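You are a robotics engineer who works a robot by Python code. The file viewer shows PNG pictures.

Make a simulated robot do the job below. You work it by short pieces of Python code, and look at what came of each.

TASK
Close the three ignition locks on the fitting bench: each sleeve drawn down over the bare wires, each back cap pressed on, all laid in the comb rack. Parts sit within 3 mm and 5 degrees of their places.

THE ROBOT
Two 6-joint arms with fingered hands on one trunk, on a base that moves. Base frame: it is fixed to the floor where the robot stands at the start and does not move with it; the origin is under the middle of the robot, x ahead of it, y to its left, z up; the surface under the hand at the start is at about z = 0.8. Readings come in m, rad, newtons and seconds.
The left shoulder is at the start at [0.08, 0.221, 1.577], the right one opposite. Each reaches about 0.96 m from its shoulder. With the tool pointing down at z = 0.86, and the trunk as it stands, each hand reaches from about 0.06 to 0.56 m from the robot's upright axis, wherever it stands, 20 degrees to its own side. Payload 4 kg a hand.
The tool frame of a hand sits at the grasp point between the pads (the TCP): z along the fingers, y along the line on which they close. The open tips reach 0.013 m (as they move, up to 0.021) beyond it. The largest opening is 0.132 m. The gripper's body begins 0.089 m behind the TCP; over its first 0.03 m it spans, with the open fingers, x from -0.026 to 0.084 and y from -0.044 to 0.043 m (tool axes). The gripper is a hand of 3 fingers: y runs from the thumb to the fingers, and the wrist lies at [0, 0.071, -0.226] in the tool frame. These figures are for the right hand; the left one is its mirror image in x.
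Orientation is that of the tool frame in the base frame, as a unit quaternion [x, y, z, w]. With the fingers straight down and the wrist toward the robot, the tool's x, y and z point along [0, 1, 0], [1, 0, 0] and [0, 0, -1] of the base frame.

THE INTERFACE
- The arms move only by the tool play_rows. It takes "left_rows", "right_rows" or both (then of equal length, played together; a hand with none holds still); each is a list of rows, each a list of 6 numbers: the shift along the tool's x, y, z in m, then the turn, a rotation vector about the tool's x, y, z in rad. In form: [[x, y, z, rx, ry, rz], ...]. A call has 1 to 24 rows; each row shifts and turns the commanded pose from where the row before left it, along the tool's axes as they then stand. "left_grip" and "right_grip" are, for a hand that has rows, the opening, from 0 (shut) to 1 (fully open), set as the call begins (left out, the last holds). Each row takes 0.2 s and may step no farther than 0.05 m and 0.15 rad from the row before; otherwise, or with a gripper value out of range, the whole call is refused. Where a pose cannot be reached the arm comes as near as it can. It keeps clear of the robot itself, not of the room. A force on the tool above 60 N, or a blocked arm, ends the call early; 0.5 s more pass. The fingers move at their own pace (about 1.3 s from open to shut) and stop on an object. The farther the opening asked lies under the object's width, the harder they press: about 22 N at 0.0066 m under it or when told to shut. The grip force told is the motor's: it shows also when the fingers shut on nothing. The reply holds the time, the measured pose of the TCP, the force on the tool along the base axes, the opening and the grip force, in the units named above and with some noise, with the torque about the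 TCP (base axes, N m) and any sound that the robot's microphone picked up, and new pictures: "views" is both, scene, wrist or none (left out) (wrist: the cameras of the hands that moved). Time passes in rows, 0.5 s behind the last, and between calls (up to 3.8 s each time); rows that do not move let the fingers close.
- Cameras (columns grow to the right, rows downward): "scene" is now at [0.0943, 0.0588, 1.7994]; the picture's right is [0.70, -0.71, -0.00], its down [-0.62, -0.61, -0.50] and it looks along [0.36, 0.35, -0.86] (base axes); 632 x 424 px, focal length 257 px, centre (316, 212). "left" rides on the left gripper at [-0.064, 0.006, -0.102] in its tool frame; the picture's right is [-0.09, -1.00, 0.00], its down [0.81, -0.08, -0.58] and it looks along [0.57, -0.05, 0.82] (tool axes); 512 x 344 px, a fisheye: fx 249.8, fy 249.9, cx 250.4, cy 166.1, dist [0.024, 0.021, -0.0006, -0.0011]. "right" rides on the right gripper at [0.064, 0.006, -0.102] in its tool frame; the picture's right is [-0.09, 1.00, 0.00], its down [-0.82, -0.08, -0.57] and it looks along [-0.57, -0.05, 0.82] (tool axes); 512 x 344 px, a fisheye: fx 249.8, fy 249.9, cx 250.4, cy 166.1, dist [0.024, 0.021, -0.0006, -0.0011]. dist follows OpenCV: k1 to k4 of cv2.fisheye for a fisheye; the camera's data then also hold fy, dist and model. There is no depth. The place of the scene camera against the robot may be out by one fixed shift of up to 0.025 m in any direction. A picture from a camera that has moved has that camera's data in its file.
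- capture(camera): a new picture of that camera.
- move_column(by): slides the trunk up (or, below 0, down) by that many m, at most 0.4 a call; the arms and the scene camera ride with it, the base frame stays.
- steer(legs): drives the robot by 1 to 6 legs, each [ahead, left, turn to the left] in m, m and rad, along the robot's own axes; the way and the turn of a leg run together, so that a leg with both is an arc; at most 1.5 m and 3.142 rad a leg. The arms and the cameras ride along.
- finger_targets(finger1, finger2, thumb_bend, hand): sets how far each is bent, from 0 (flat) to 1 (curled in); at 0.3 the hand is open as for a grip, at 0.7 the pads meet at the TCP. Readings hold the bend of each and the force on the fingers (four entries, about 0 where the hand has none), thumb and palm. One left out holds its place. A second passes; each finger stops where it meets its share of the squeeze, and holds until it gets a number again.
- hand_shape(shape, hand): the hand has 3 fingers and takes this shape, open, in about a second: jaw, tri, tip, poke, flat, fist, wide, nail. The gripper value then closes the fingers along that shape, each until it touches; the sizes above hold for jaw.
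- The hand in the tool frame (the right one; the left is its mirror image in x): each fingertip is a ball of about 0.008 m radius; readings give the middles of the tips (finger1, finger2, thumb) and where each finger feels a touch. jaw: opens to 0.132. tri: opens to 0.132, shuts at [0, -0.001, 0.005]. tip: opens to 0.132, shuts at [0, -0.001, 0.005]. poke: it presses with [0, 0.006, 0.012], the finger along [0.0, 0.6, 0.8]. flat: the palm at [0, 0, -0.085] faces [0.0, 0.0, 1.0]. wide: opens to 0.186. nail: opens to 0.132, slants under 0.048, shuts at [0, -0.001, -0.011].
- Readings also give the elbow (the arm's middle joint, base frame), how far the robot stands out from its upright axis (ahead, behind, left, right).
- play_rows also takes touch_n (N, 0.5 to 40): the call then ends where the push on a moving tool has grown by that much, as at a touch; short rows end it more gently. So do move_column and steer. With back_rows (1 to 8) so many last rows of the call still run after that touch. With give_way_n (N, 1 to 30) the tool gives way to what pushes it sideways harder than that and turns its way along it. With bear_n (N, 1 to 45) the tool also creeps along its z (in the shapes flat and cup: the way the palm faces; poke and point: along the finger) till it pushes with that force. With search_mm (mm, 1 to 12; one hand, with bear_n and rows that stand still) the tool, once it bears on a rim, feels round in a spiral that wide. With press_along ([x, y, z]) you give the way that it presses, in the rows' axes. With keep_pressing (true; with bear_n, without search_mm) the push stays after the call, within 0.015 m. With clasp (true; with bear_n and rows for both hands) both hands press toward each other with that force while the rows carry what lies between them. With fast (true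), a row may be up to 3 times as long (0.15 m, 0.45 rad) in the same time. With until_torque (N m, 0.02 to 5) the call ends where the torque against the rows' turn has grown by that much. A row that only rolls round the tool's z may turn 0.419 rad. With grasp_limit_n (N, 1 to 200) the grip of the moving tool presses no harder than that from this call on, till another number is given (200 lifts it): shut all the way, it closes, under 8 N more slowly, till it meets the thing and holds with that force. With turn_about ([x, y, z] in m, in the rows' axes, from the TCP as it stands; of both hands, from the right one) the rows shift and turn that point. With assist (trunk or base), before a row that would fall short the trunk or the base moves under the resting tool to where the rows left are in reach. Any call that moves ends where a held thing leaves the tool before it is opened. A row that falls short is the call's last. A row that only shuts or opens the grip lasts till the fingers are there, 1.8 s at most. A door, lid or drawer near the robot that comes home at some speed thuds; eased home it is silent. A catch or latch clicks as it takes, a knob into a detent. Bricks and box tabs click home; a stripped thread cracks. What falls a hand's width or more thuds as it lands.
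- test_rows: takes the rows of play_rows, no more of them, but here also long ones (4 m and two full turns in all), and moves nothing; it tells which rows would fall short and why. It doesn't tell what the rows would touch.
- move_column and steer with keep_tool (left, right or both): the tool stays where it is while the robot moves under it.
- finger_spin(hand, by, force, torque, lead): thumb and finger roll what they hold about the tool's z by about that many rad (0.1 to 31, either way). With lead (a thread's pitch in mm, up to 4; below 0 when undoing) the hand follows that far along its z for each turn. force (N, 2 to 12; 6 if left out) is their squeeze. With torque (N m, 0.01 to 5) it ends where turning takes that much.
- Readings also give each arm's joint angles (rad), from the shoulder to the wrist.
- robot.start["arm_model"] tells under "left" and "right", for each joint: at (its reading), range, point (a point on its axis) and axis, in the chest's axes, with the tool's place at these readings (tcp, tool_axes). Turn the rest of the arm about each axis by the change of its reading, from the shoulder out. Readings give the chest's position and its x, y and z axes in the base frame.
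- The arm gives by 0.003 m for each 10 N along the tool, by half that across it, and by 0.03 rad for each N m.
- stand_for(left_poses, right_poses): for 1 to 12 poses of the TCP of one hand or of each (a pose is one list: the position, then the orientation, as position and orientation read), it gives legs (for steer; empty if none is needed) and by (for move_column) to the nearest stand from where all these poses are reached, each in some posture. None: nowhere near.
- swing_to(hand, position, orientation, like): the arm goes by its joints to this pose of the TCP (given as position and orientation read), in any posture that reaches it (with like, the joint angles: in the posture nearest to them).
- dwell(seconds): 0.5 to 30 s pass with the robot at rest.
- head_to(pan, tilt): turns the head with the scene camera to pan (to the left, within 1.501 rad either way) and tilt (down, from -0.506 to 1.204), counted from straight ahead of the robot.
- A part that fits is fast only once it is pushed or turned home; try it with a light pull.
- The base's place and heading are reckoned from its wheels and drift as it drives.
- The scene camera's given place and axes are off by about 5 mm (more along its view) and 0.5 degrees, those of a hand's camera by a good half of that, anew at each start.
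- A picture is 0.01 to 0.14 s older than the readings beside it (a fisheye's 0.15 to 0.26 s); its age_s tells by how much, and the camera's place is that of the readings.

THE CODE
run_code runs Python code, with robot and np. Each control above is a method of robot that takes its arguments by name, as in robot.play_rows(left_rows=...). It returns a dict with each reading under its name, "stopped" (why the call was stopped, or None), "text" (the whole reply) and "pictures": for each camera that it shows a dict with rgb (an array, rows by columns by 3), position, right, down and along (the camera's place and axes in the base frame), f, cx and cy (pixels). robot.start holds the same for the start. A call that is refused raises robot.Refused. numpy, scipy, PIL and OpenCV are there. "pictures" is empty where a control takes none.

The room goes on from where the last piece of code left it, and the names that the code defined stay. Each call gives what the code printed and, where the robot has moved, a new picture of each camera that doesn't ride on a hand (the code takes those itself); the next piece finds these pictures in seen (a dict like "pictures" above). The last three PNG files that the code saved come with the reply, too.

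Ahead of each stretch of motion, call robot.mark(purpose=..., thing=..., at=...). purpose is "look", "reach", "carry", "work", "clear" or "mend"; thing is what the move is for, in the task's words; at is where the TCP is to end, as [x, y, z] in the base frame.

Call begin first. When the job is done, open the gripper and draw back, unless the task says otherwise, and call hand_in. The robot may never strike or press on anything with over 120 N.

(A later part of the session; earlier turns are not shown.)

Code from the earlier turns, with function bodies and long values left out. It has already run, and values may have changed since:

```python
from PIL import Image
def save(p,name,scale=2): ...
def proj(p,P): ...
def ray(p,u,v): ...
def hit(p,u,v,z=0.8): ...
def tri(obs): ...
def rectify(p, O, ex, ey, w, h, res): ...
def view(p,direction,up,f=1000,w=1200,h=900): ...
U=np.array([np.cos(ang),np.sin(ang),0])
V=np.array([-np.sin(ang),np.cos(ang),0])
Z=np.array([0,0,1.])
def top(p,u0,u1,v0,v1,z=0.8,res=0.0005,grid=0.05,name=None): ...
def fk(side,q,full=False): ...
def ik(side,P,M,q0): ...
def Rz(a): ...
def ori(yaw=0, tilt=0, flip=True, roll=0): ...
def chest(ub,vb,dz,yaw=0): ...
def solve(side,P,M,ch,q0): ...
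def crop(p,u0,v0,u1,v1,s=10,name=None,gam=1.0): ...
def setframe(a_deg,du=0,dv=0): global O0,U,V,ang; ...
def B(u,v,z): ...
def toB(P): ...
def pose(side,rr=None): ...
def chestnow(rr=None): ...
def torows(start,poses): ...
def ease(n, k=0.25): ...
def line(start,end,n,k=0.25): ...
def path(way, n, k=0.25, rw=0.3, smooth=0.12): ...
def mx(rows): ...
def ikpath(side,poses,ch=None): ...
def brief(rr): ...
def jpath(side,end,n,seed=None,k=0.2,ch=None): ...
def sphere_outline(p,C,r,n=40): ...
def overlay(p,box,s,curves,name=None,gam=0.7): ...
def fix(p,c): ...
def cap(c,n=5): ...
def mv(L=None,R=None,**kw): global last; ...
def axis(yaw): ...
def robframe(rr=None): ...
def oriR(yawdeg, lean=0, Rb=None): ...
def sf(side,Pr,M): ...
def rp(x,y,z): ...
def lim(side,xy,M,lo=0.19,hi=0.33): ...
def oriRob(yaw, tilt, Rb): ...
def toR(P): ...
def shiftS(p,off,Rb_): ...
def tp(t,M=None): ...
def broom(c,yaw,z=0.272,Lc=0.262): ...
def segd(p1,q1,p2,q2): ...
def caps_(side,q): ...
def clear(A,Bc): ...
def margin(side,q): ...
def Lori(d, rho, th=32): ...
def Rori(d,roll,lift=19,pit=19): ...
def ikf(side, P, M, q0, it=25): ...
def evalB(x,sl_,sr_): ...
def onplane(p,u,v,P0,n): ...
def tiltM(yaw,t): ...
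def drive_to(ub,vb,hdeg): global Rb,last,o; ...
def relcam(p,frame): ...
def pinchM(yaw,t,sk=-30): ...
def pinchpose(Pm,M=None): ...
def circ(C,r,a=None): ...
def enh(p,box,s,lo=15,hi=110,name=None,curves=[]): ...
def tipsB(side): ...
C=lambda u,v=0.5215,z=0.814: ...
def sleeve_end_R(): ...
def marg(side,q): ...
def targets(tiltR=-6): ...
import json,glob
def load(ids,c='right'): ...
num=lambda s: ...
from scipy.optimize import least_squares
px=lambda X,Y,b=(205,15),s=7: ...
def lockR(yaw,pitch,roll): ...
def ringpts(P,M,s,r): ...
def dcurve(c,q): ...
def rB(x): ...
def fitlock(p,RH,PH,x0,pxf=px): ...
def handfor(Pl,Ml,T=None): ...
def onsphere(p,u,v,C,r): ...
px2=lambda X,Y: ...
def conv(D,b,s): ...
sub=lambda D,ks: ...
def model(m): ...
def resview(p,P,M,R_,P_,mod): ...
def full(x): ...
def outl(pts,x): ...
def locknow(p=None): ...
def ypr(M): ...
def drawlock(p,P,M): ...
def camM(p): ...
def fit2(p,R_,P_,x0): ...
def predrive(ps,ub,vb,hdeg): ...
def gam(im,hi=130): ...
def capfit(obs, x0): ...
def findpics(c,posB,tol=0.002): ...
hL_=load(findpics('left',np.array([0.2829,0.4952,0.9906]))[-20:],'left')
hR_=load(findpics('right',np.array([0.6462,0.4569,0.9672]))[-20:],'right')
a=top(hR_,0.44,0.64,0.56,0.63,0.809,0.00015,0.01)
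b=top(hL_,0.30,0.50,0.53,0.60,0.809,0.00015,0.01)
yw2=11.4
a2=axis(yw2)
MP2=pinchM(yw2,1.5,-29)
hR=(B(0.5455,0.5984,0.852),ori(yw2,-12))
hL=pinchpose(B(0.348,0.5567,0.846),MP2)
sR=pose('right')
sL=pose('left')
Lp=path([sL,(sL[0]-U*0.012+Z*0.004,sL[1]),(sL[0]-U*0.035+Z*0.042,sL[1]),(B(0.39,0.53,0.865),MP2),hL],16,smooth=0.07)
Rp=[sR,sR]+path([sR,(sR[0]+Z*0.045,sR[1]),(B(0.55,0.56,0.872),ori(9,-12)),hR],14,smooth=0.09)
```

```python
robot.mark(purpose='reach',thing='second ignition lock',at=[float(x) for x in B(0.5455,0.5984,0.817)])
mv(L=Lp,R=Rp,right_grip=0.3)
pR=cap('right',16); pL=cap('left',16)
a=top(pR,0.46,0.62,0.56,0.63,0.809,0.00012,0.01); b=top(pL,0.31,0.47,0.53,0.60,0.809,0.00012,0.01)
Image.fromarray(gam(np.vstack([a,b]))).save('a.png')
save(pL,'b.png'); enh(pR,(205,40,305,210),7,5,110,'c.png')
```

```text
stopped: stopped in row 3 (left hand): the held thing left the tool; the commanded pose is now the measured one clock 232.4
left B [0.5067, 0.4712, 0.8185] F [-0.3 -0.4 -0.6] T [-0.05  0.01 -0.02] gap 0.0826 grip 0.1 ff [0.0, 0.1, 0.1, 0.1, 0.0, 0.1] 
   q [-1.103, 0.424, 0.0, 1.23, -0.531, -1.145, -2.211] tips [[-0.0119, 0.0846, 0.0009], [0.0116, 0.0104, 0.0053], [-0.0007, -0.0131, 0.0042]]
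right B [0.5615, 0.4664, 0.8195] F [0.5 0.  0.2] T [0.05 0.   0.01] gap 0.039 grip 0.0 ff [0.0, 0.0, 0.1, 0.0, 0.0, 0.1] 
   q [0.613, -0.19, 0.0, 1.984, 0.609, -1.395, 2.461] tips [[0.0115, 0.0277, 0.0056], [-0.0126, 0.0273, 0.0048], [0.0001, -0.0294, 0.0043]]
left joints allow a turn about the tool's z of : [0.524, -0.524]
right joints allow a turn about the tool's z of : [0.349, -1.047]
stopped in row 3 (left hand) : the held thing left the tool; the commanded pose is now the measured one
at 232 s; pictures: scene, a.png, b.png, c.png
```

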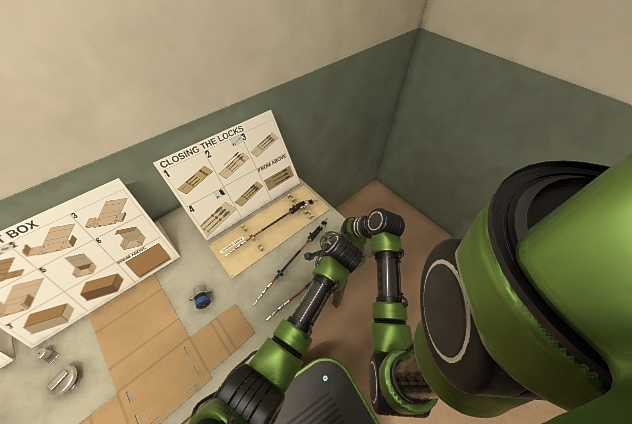

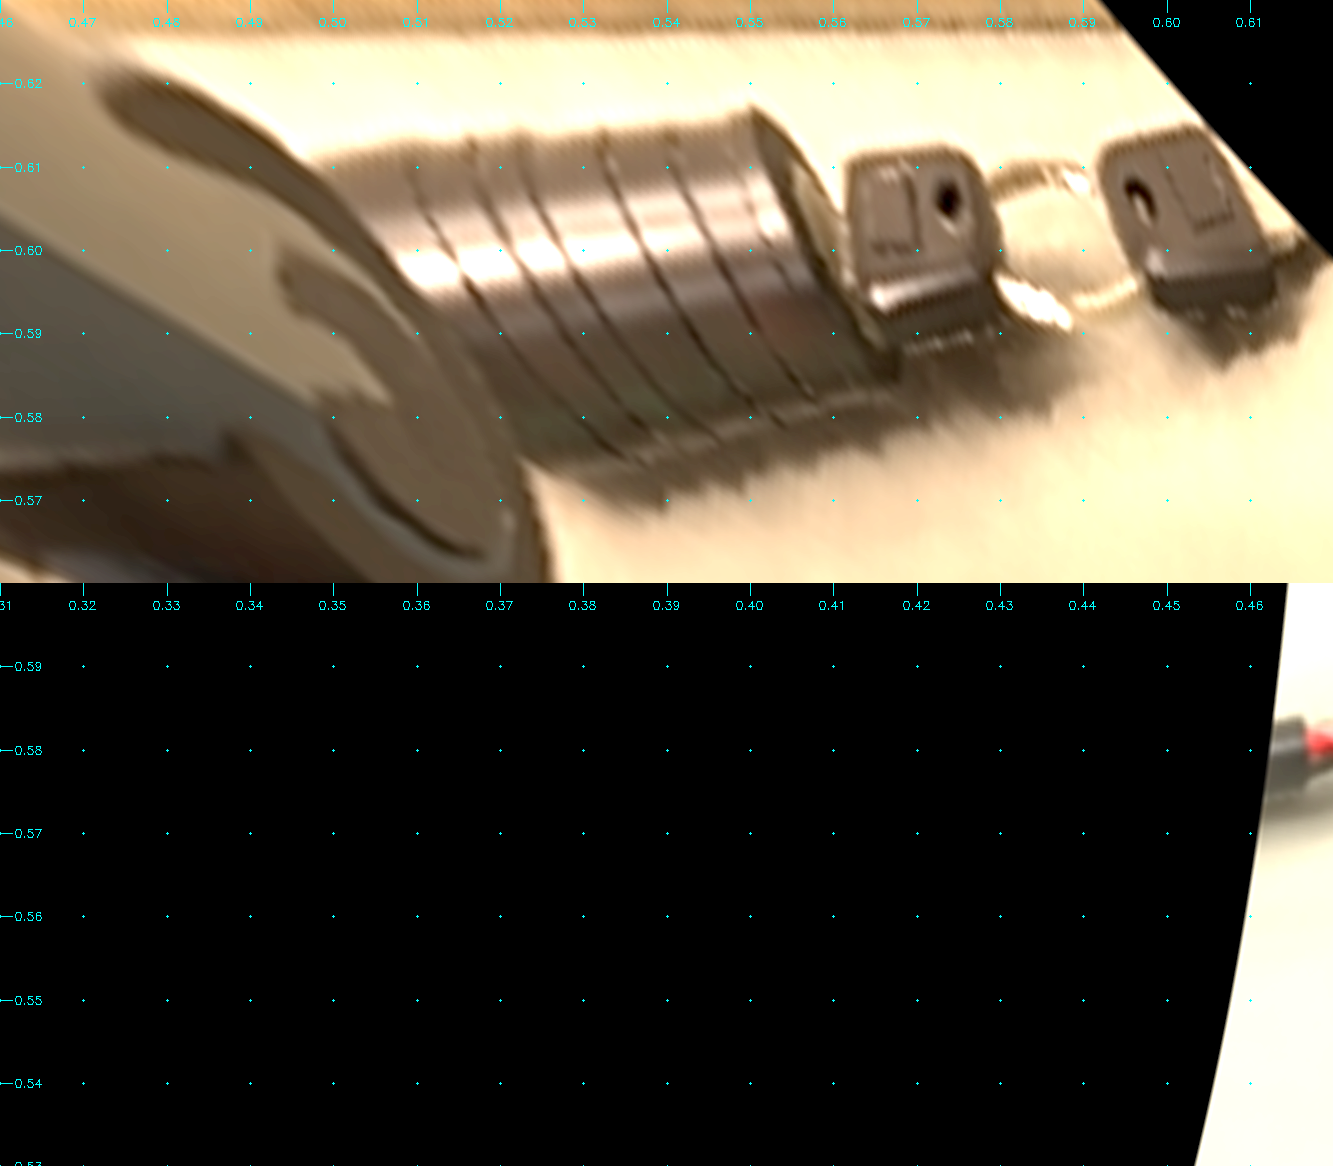

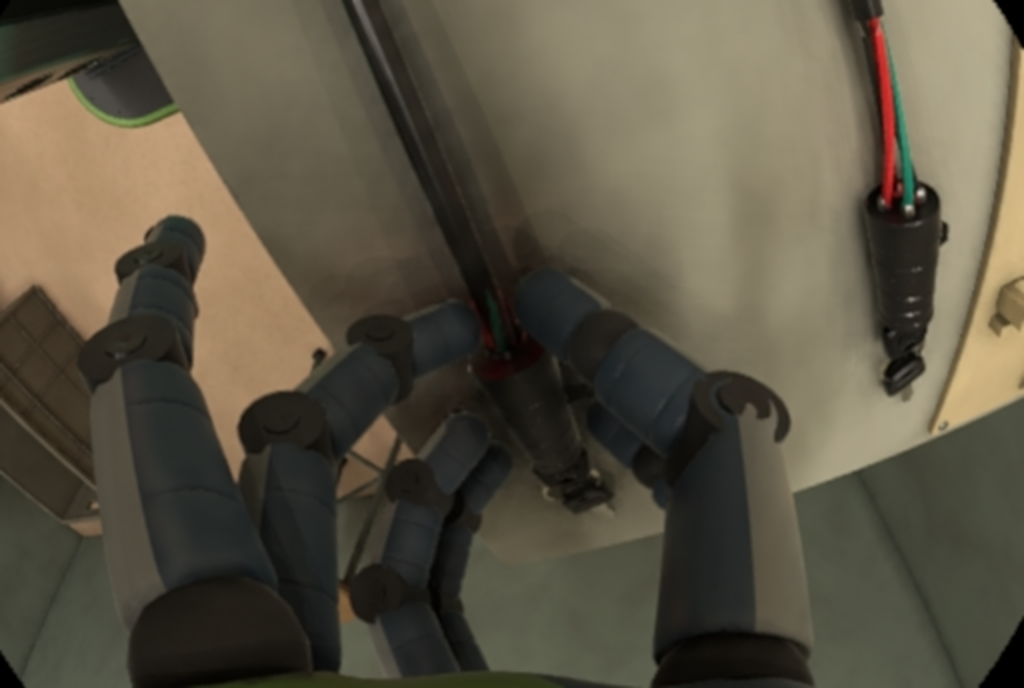

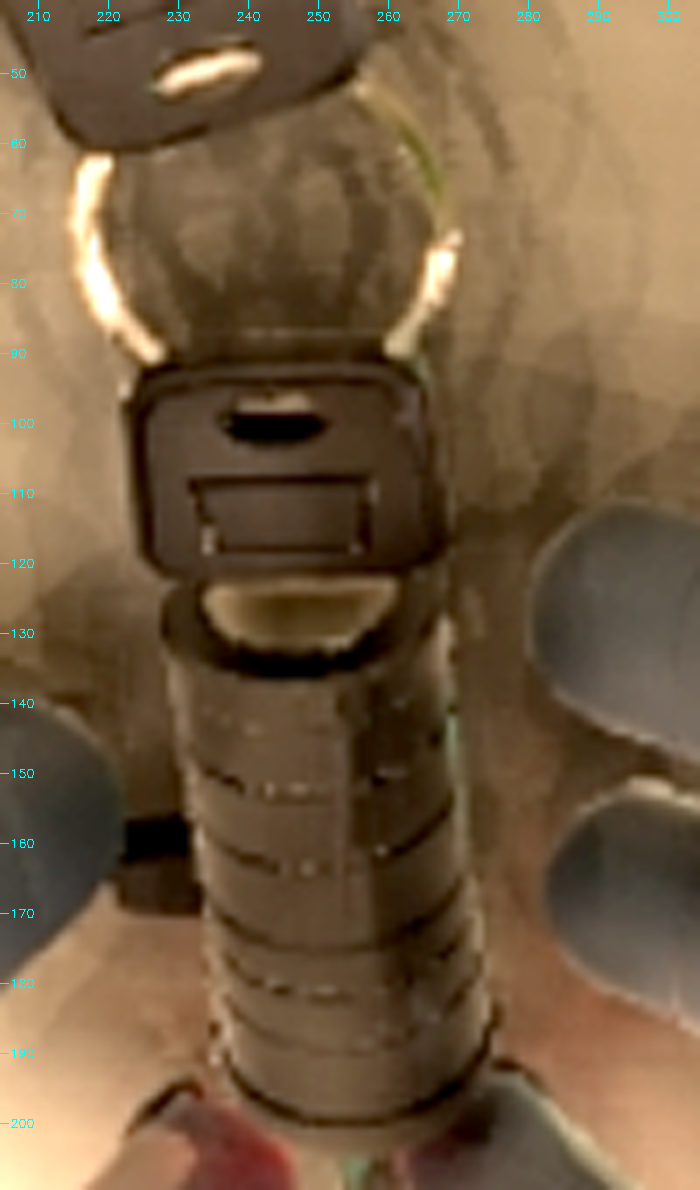

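```python
sR=pose('right'); sL=pose('left')
Lp=path([sL,(sL[0]-U*0.028+Z*0.040,sL[1]),(B(0.39,0.53,0.865),MP2),hL],15,smooth=0.07)
Rp=path([sR,(sR[0]+Z*0.045,sR[1]),(B(0.55,0.56,0.872),ori(9,-12)),hR],15,smooth=0.09)
mv(L=Lp,R=Rp)
pR=cap('right',16); pL=cap('left',16)
a=top(pR,0.46,0.62,0.56,0.63,0.809,0.00012,0.01); b=top(pL,0.31,0.47,0.53,0.60,0.809,0.00012,0.01)
Image.fromarray(gam(np.vstack([a,b]))).save('a.png')
save(pL,'b.png'); enh(pR,(205,40,305,210),7,5,110,'c.png')
```

```text
stopped: None clock 236.0
left B [0.3423, 0.5583, 0.8504] F [ 0.2 -0.5 -0.6] T [-0.02  0.02 -0.03] gap 0.0827 grip 0.0 ff [0.0, 0.1, 0.0, 0.0, 0.0, 0.0] 
   q [-0.82, 0.148, 0.0, 1.717, -0.429, -1.288, -2.456] tips [[-0.0119, 0.0846, 0.0009], [0.0116, 0.0104, 0.0053], [-0.0007, -0.0131, 0.0042]]
right B [0.5435, 0.5976, 0.8507] F [ 0.2 -0.8  0.4] T [ 0.02 -0.01 -0.01] gap 0.0398 grip 0.0 ff [0.1, 0.0, 0.1, 0.1, 0.1, 0.0] 
   q [0.365, 0.117, 0.0, 1.751, 0.585, -1.435, 2.534] tips [[0.0115, 0.0277, 0.0056], [-0.0126, 0.0273, 0.0048], [0.0001, -0.0294, 0.0043]]
left joints allow a turn about the tool's z of : [0.349, -1.222]
right joints allow a turn about the tool's z of : [0.349, -1.047]
at 236 s; pictures: scene, a.png, b.png, c.png
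```

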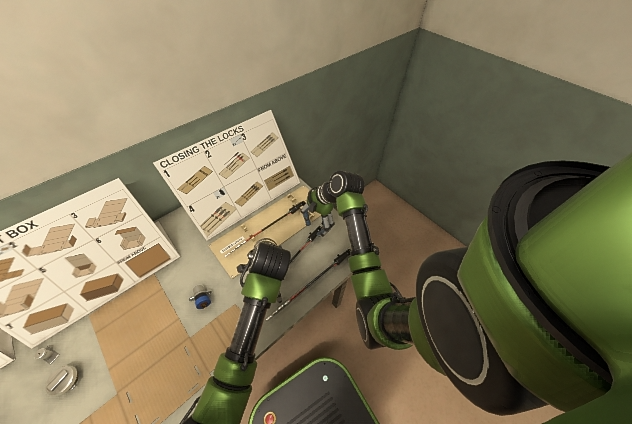

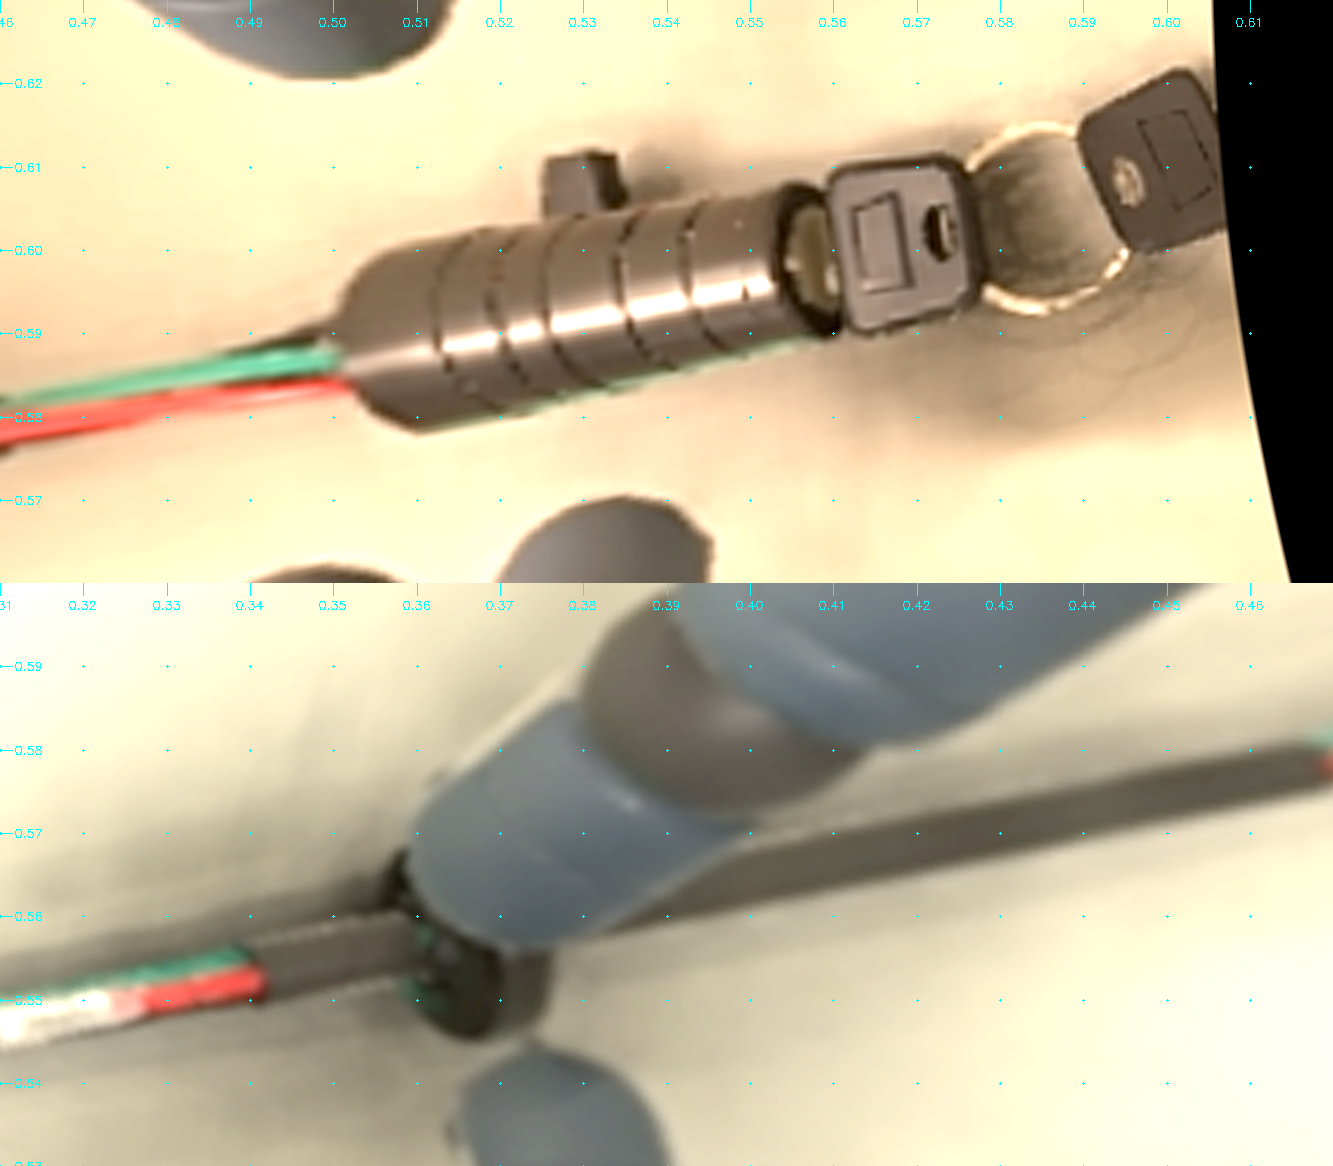

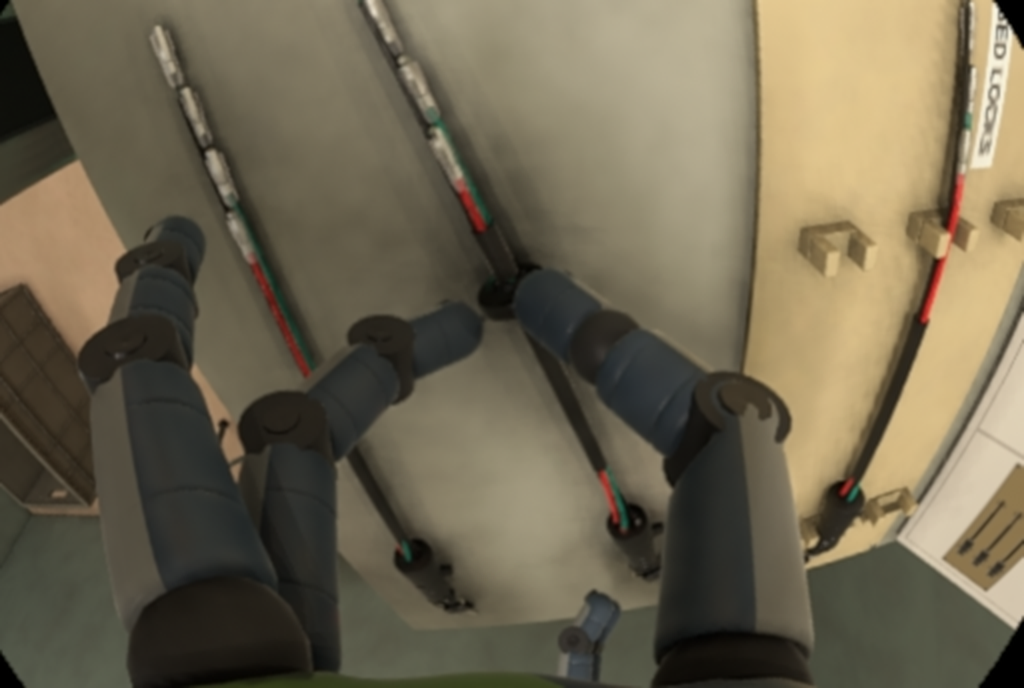

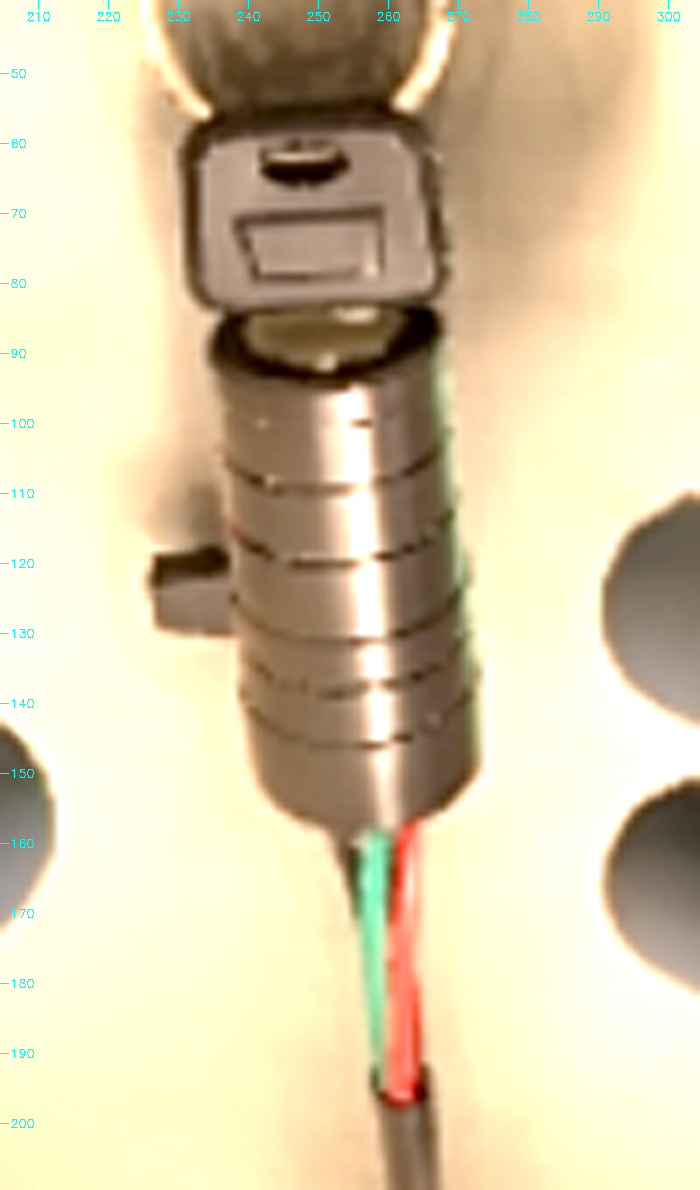

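```python
Ra={'g4':[(350,746),(270,730),(440,720)],'g3':[(350,693),(265,678),(440,668)],'g2':[(340,642),(235,600),(450,605)],'g1':[(335,563),(245,540),(440,530)],'g0':[(330,490),(225,462),(430,465)],'front':[(325,390),(210,350),(440,335)]}
Pa={'lro':(156,628),'lfo':(152,590),'t1':(236,222),'t2':(382,211),'t3':(258,280),'t4':(383,276)}
P2,M2=fit2(pR,conv(Ra,(205,40),7),conv(Pa,(205,40),7),[509,589,809,11,0,0])
a=enh(pL,(110,110,170,200),9,10,140); b=enh(pL,(215,70,275,160),9,10,140); c=enh(pL,(440,80,500,170),9,20,200)
Image.fromarray(np.hstack([a,b,c])).save('a.png')
a=enh(pL,(185,255,245,315),9,5,100); b=enh(pL,(285,220,345,280),9,5,100); c=enh(pL,(395,225,455,285),9,5,150)
Image.fromarray(np.hstack([a,b,c])).save('b.png')
enh(pR,(235,215,295,275),10,5,130,'c.png')
```

```text
fit [509.8 589.3 809.7  11.1  -1.7  -6.4] 0.41
at 236 s; pictures: a.png, b.png, c.png
```

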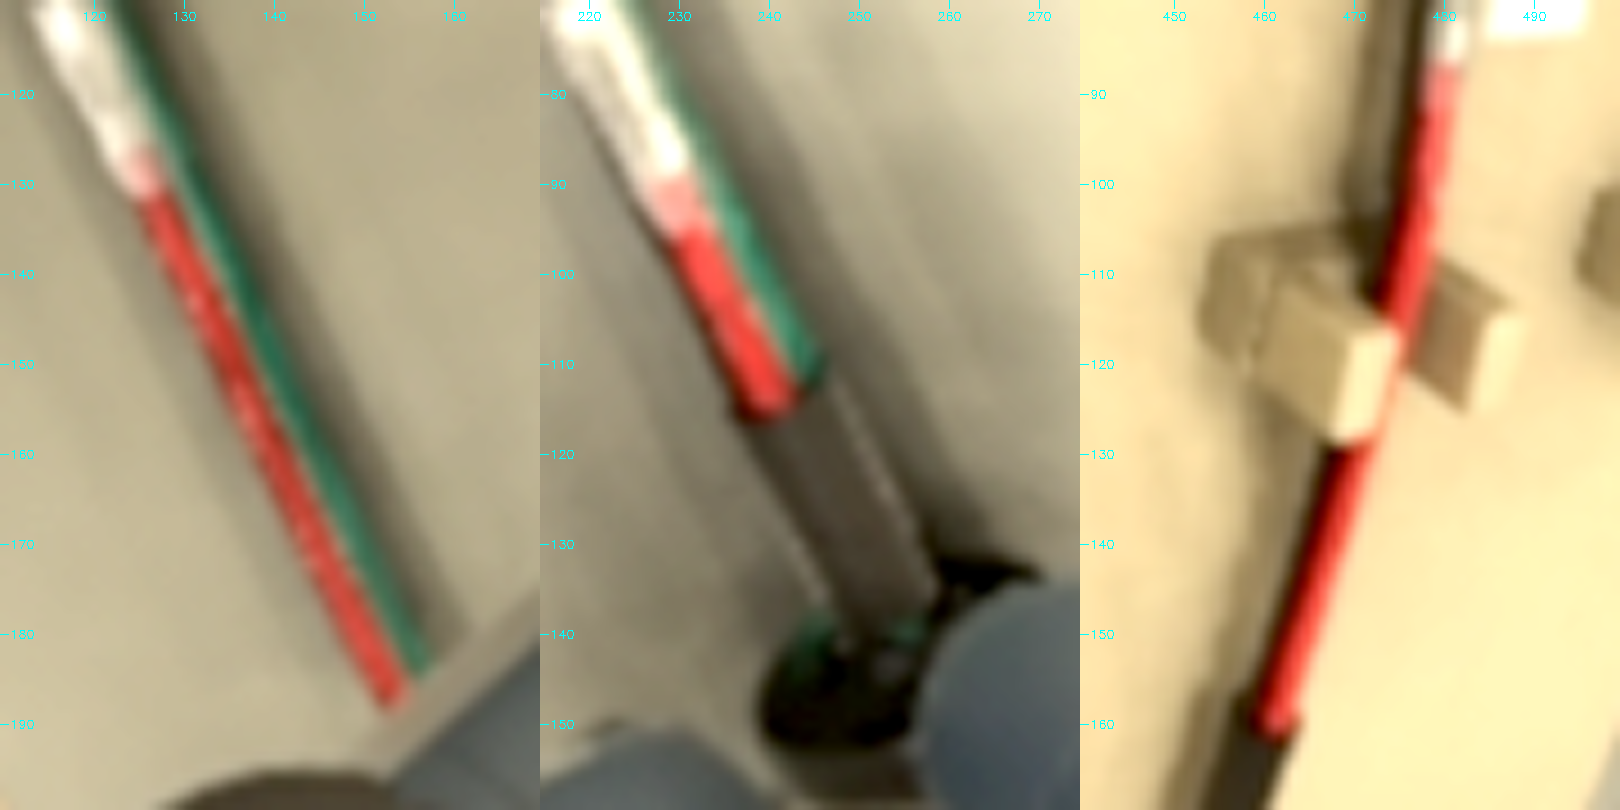

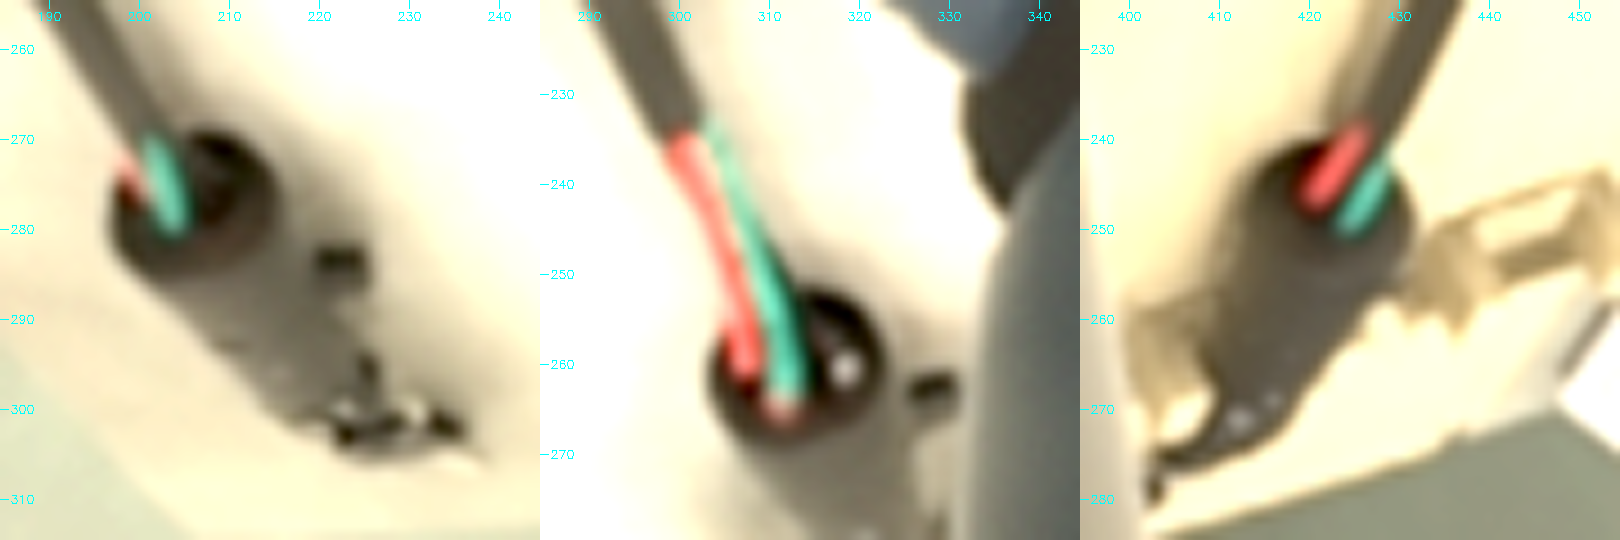

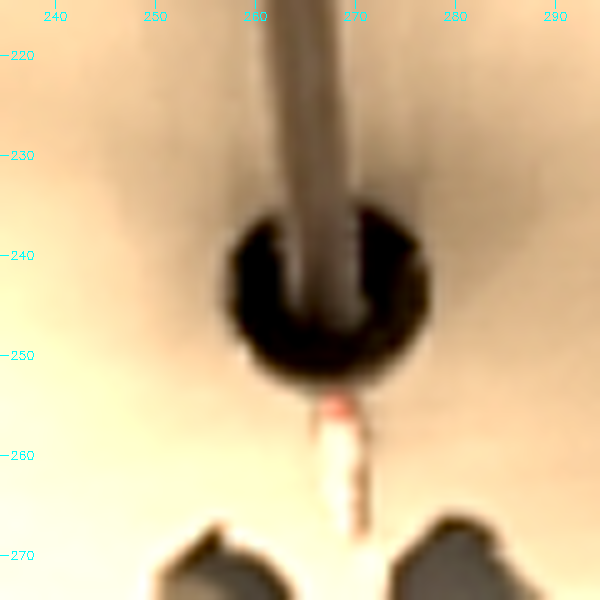

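```python
d=lambda a,b,z1,z2: np.linalg.norm(hit(pL,*a,z1)-hit(pL,*b,z2))
print('lock2 bare behind sleeve',d((231,95.5),(240.3,115.5),0.809,0.8095),'lock3',d((478.6,92),(461.3,161.3),0.816,0.8165),'lock1 >=',d((126.3,131.5),(152.8,188.3),0.806,0.807))
for nm,a,b in [('sleeve front',(262,197),(301,234.3)),('cap',(267.2,244),(252.3,142.5))]:
    X,e=tri([(pR,*a),(pL,*b)]); print(nm,toB(X),e)
print('rear',toB(hit(pL,241.3,114.3,0.8115)))
enh(pL,(298,245,338,275),25,5,110,'a.png')
Pb=P2+M2[:,0]*0.003; print(proj(pL,Pb))
```

```text
lock2 bare behind sleeve 0.014244946582904953 lock3 0.0636682247546256 lock1 >= 0.052686748532747914
sleeve front [0.4615 0.5789 0.8149] [array([0.3, 0. ]), array([ 0.3, -0.1])]
cap [0.3615 0.5568 0.8104] [array([1.1, 0.1]), array([ 1.9, -0.7])]
rear [0.3398 0.5532 0.8115]
[313.8155 256.6849]
at 236 s; pictures: a.png
```

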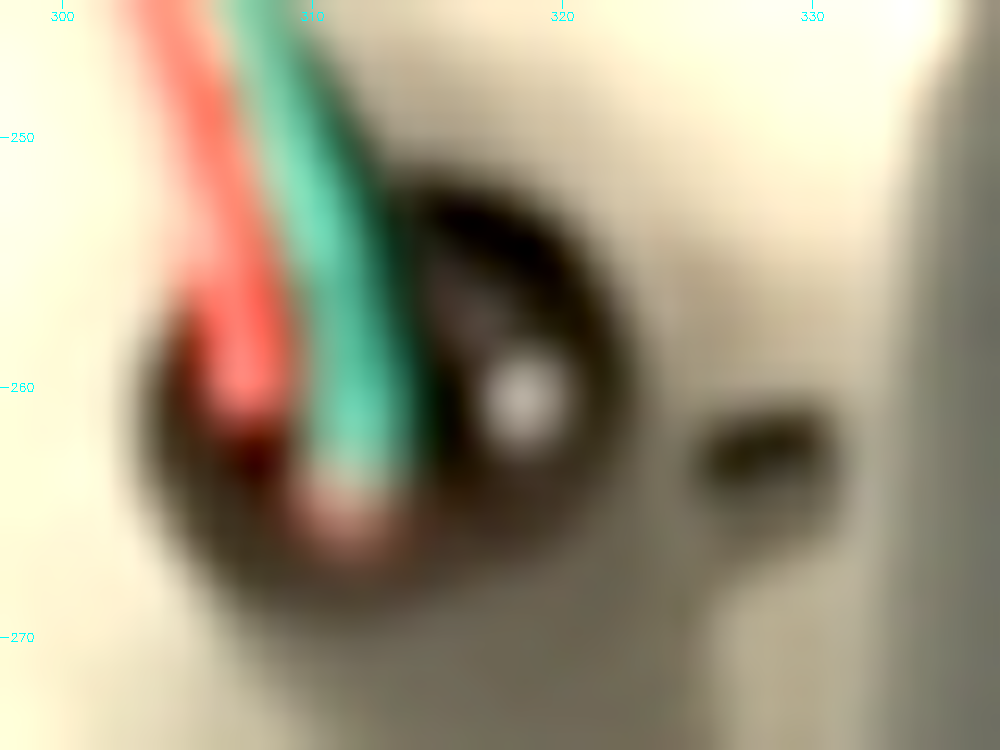

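```python
M0=lockR(11.1,-1.7,0)
for sb in (0.002,0.004):
    off=np.array([313,260.3])-proj(pL,P2+M0[:,0]*sb)
    def f(x):
        X=P2+M0@(x*1e-3); return np.r_[proj(pR,X)-px(156,628,(205,40),7),proj(pL,X)+off-[330.8,263.6]]
    s=least_squares(f,[19,18,2]); top_=s.x
    g=least_squares(lambda h:proj(pL,P2+M0@(np.array([top_[0],top_[1],h[0]])*1e-3))+off-[330.3,260.6],[0]); print(sb,np.round(top_,1),np.round(s.fun,1),'bottom h',np.round(g.x,1),'roll',np.degrees((top_[2]+g.x[0])/2/top_[1]))
```

```text
0.002 [20.1 17.8  0.5] [ 0.6 -0.   1.  -0.2] bottom h [-3.5] roll -4.7586666194171094
0.004 [20.7 17.8  1.3] [ 0.5 -0.   0.8 -0.1] bottom h [-2.6] roll -2.0995576246265726
at 236 s; pictures: none, as the robot has not moved
```

```python
yw2=11.2; MP2=pinchM(yw2,1.5,-29)
eR=(B(0.5473,0.5968,0.8178),ori(yw2,-12)); eL=pinchpose(B(0.348,0.555,0.8122),MP2)
robot.mark(purpose='reach',thing='second ignition lock',at=[float(x) for x in eR[0]])
last=robot.finger_targets(hand='left',finger1=0.27,finger2=0.66,thumb_bend=0.66)
sR=pose('right'); sL=pose('left')
mv(L=line(sL,eL,6),R=line(sR,eR,6))
pR=cap('right',12); pL=cap('left',12); print(tipsB('left'),tipsB('right'))
enh(pL,(60,60,320,240),4,10,130,'b.png')
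a=top(pR,0.495,0.595,0.56,0.63,0.8097,0.0001,0.01); b=top(pL,0.315,0.415,0.52,0.59,0.8105,0.0001,0.01)
Image.fromarray(gam(np.vstack([a,b]))).save('c.png')
```

```text
stopped: None clock 238.6
left B [0.3415, 0.5554, 0.8167] F [ 0.5 -0.7  0.5] T [-0.02  0.02 -0.03] gap 0.0792 grip 0.2 ff [0.0, 0.0, 0.0, 0.1, 0.0, 0.0] 
   q [-0.822, 0.133, 0.0, 1.639, -0.445, -1.203, -2.409] tips [[-0.0124, 0.078, 0.0027], [0.0121, 0.0146, 0.0047], [0.0005, -0.0157, 0.0044]]
right B [0.5471, 0.5984, 0.8188] F [0.  0.  0.5] T [0.   0.03 0.01] gap 0.0398 grip 0.0 ff [0.1, 0.0, 0.1, 0.1, 0.0, 0.0] 
   q [0.374, 0.108, 0.0, 1.665, 0.597, -1.361, 2.473] tips [[0.0115, 0.0277, 0.0056], [-0.0126, 0.0273, 0.0048], [0.0001, -0.0294, 0.0043]]
left joints allow a turn about the tool's z of : [0.349, -1.396]
right joints allow a turn about the tool's z of : [0.349, -1.222]
[[0.3062 0.4848 0.8125]
 [0.3488 0.5378 0.8121]
 [0.3469 0.5702 0.8126]] [[0.5625 0.5732 0.811 ]
 [0.5395 0.569  0.8168]
 [0.5406 0.6271 0.8145]]
at 239 s; pictures: scene, b.png, c.png
```

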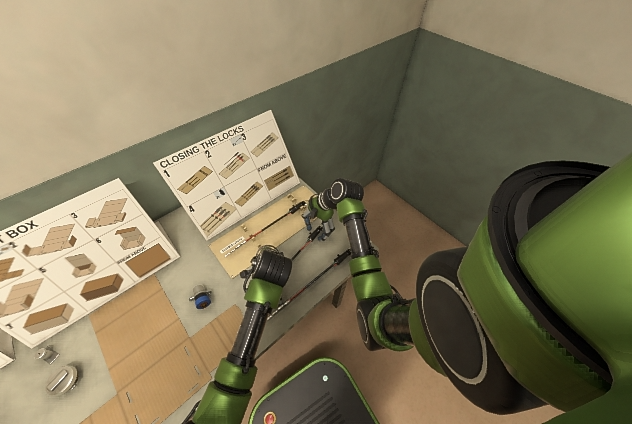

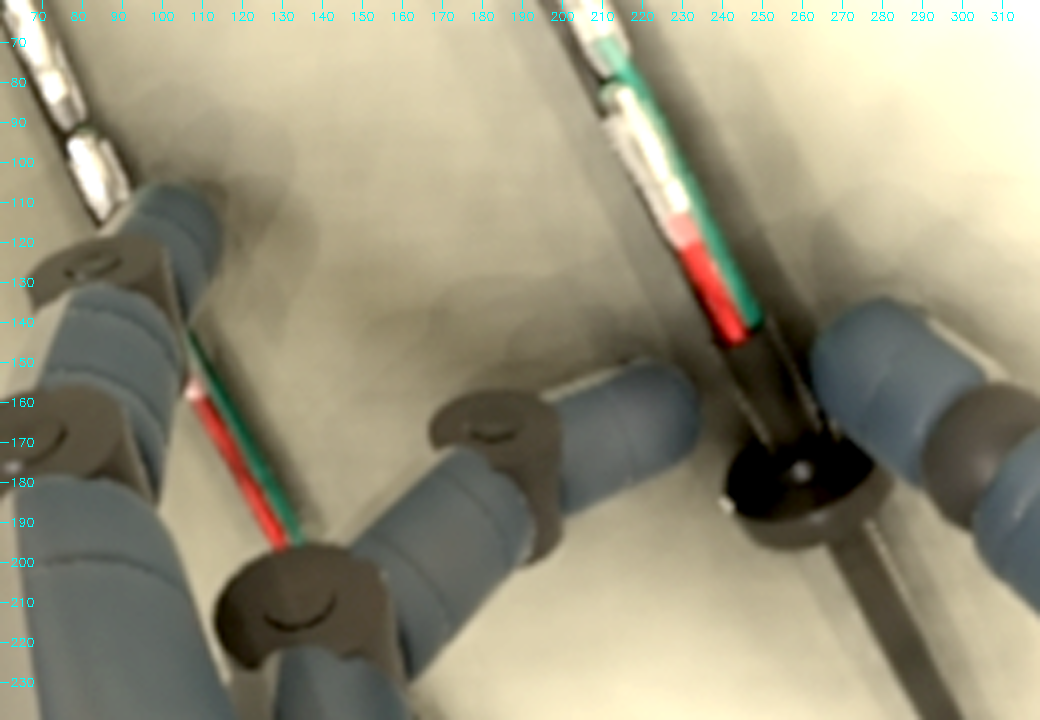

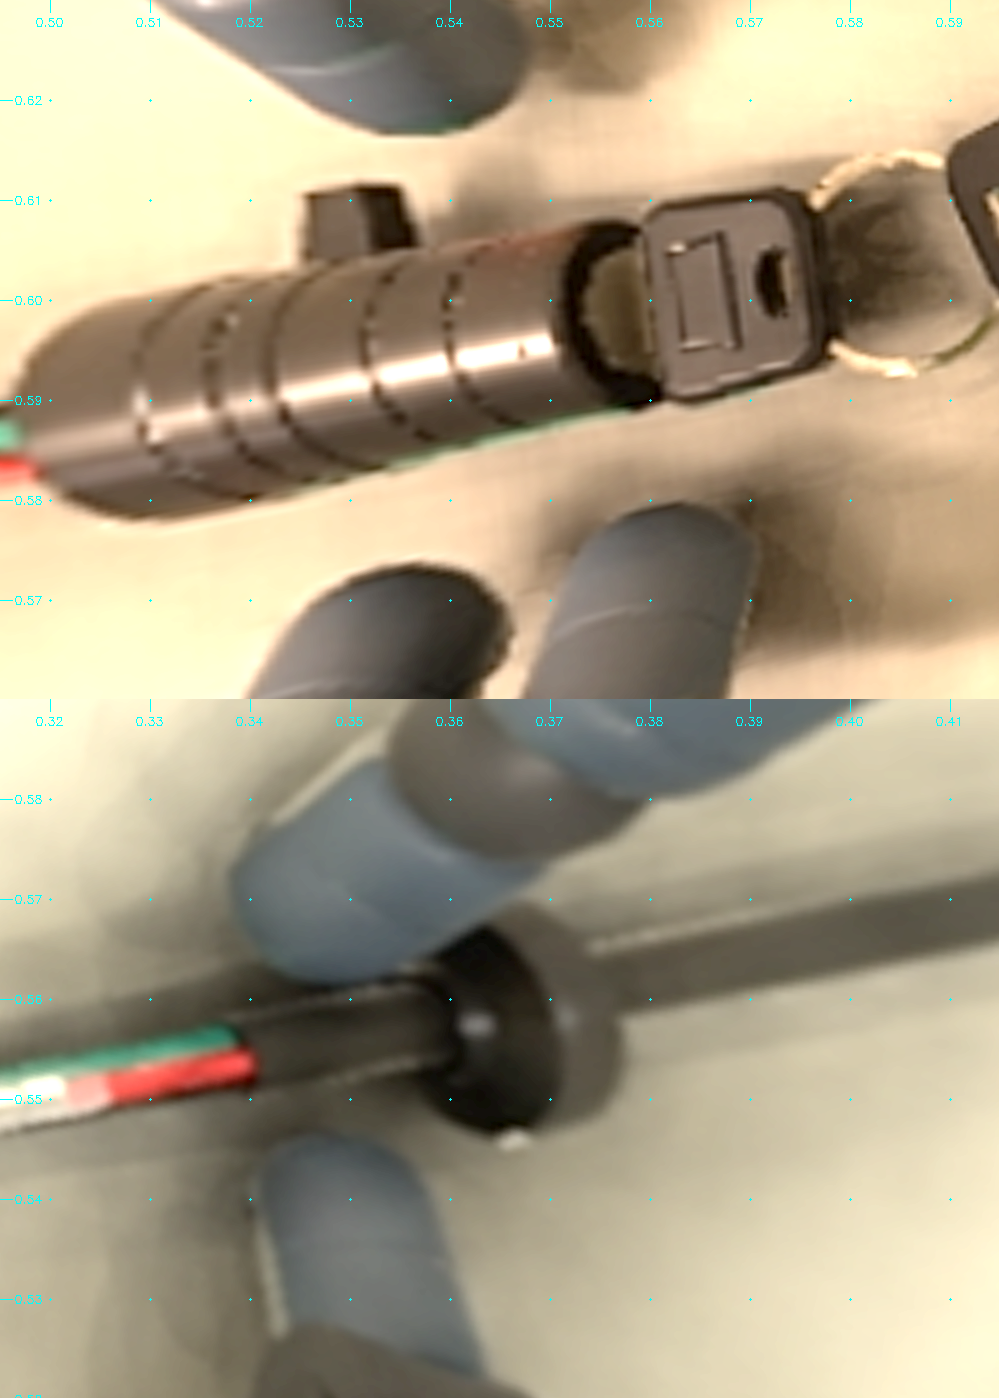

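```python
sR=pose('right'); sL=pose('left')
mv(L=[(sL[0]+V*0.0014,sL[1])]*4,R=[(sR[0]-V*0.0005-Z*0.0005,sR[1])]*4,right_grip=0)
robot.mark(purpose='work',thing='sleeve of the second ignition lock',at=[float(x) for x in pose('left')[0]+a2*0.05])
last=robot.finger_targets(hand='left',finger2=0.704,thumb_bend=0.702); brief(last)
pR=cap('right',8); enh(pR,(205,75,305,280),5,5,110,'a.png')
pL=cap('left',8); enh(pL,(190,100,320,240),7,10,110,'b.png'); print(tipsB('left'),tipsB('right'))
```

```text
stopped: None clock 240.2
left B [0.3428, 0.5568, 0.8167] F [-0.3  0.4 -0.3] T [-0.06  0.02 -0.02] gap 0.0792 grip 0.1 ff [0.0, 0.0, 0.0, 0.0, 0.0, 0.0] 
   q [-0.82, 0.134, 0.0, 1.635, -0.443, -1.201, -2.41] tips [[-0.0124, 0.078, 0.0027], [0.0121, 0.0146, 0.0047], [0.0005, -0.0157, 0.0044]]
right B [0.5471, 0.5985, 0.8185] F [-1.   0.2 -0.1] T [ 0.02 -0.01 -0.02] gap 0.0168 grip 22.3 ff [8.1, 8.4, 0.0, 0.0, 16.3, 0.0] 
   q [0.374, 0.108, 0.0, 1.665, 0.599, -1.36, 2.473] tips [[0.0119, 0.0145, 0.0051], [-0.0116, 0.0144, 0.0053], [0.0004, -0.0171, 0.0027]]
left_mean force : [0.06, 0.09, -0.4]
right_mean force : [-0.19, 0.12, 0.45]
right_touch : [[0.0122, 0.0081, 0.0053], [-0.0105, 0.0099, 0.0063], [0.0, -0.0107, 0.0051]]
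left joints allow a turn about the tool's z of : [0.349, -1.396]
right joints allow a turn about the tool's z of : [0.349, -1.222]
stopped: None clock 241.4
left B [0.3422, 0.5572, 0.8172] F [0.4 0.5 0.5] T [ 0.01 -0.01  0.  ] gap 0.0721 grip 4.3 ff [0.0, 4.3, 0.0, 0.0, 4.2, 0.1] 
   q [-0.82, 0.136, 0.0, 1.635, -0.443, -1.203, -2.412] tips [[-0.0124, 0.078, 0.0027], [0.0119, 0.0087, 0.006], [0.0001, -0.0091, 0.0041]]
right B [0.5472, 0.5983, 0.8185] F [-0.6  1.1  1.2] T [-0.    0.04 -0.02] gap 0.0169 grip 22.1 ff [10.3, 9.9, 0.0, 0.0, 20.0, 0.0] 
   q [0.375, 0.108, 0.0, 1.663, 0.599, -1.36, 2.473] tips [[0.0119, 0.0145, 0.0051], [-0.0116, 0.0144, 0.0053], [0.0003, -0.0153, 0.003]]
left_mean force : [0.05, 0.06, 0.5]
left_touch : [None, [0.0086, 0.0038, 0.006], [0.0027, -0.0018, 0.0064]]
right_mean force : [-0.32, 0.64, 1.0]
right_touch : [[0.012, 0.0086, 0.0042], [-0.0116, 0.0106, 0.0068], [-0.001, -0.0108, 0.005]]
[[0.3069 0.4866 0.813 ]
 [0.3511 0.5453 0.8113]
 [0.3452 0.5658 0.8132]] [[0.5604 0.5862 0.811 ]
 [0.5378 0.5818 0.8157]
 [0.5439 0.6133 0.8155]]
at 241 s; pictures: scene, a.png, b.png
```

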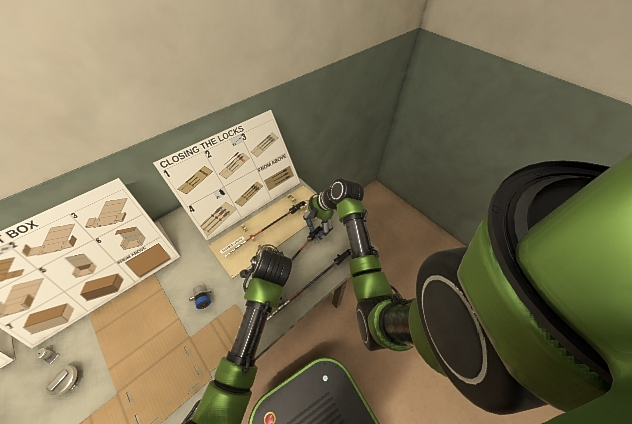

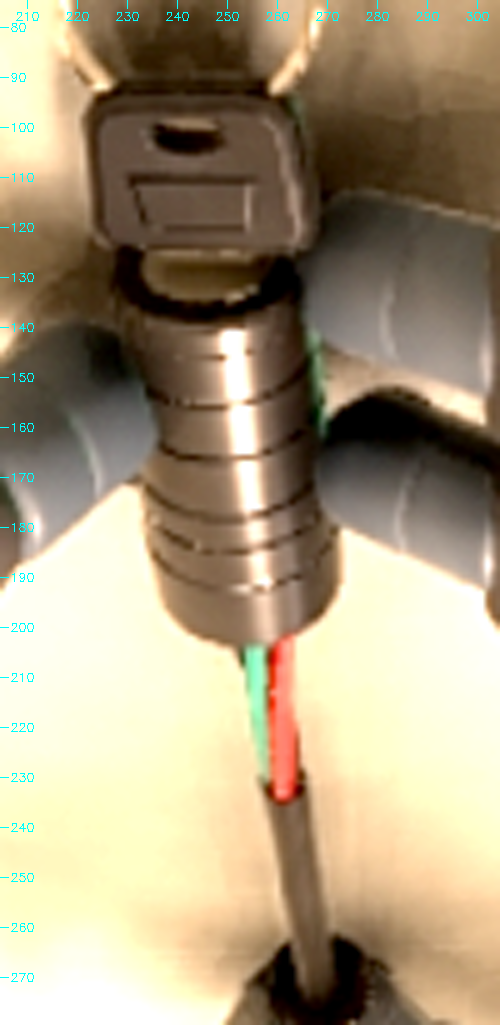

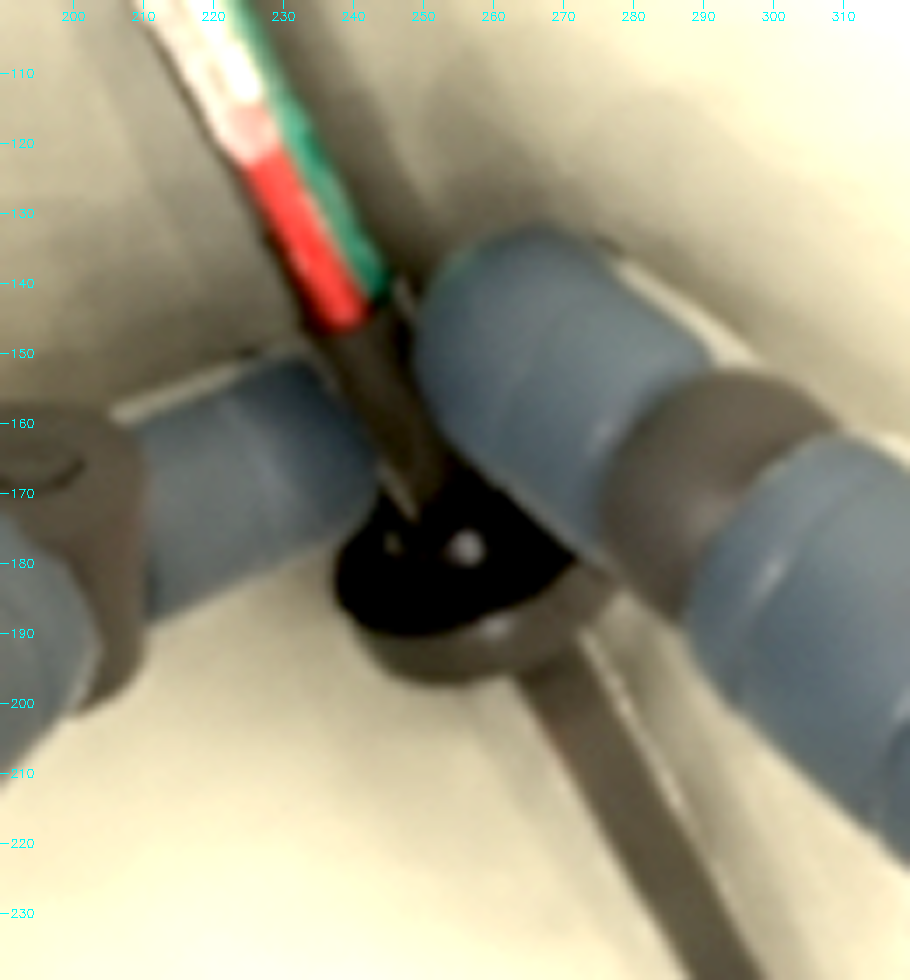

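```python
P,M=pose('left'); a2=axis(12.3)
d=np.r_[0.002,0.006,np.arange(0.011,0.047,0.005),0.0495,0.052,0.0545,0.057,0.0595]
mv(L=[(P+a2*x,M) for x in d],touch_n=5)
print('moved',(pose('left')[0]-P)@a2)
pL=cap('left',12); pR=cap('right',12); enh(pL,(180,30,340,260),4,10,110,'b.png'); print(tipsB('left')); enh(pR,(225,180,295,280),10,5,130,'a.png')
```

```text
stopped: stopped in row 14 (left hand): the force on the tool changed by as much as was asked; the commanded pose now lies on the row's line, as far along as the tool got clock 244.8
left B [0.393, 0.5678, 0.8168] F [-1.2 -0.3 -0.6] T [-0.01  0.02 -0.01] gap 0.0744 grip 1.4 ff [0.1, 1.3, 0.1, 0.0, 1.3, 0.0] 
   q [-0.859, 0.265, 0.0, 1.463, -0.471, -1.18, -2.354] tips [[-0.0124, 0.078, 0.0027], [0.0116, 0.0091, 0.0048], [0.0009, -0.0111, 0.0038]]
right B [0.5497, 0.596, 0.8183] F [0.4 1.4 0.1] T [-0.01  0.   -0.01] gap 0.017 grip 21.9 ff [10.2, 9.5, 0.0, 0.0, 19.1, 0.0] 
   q [0.377, 0.11, 0.0, 1.663, 0.599, -1.361, 2.471] tips [[0.0119, 0.0145, 0.0051], [-0.0116, 0.0144, 0.0053], [0.0003, -0.0153, 0.003]]
left_touch : [None, [0.0078, 0.0021, 0.0056], [0.0048, -0.0042, 0.0035]]
right_touch : [[0.0118, 0.0075, 0.0053], [-0.0108, 0.0113, 0.0068], [0.0007, -0.0106, 0.0051]]
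left joints allow a turn about the tool's z of : [0.524, -1.571]
stopped in row 14 (left hand) : the force on the tool changed by as much as was asked; the commanded pose now lies on the row's line, as far along as the tool got
moved 0.051865821114196575
[[0.3576 0.4972 0.8126]
 [0.4014 0.5556 0.8121]
 [0.3973 0.5781 0.8132]]
at 245 s; pictures: scene, b.png, a.png
```

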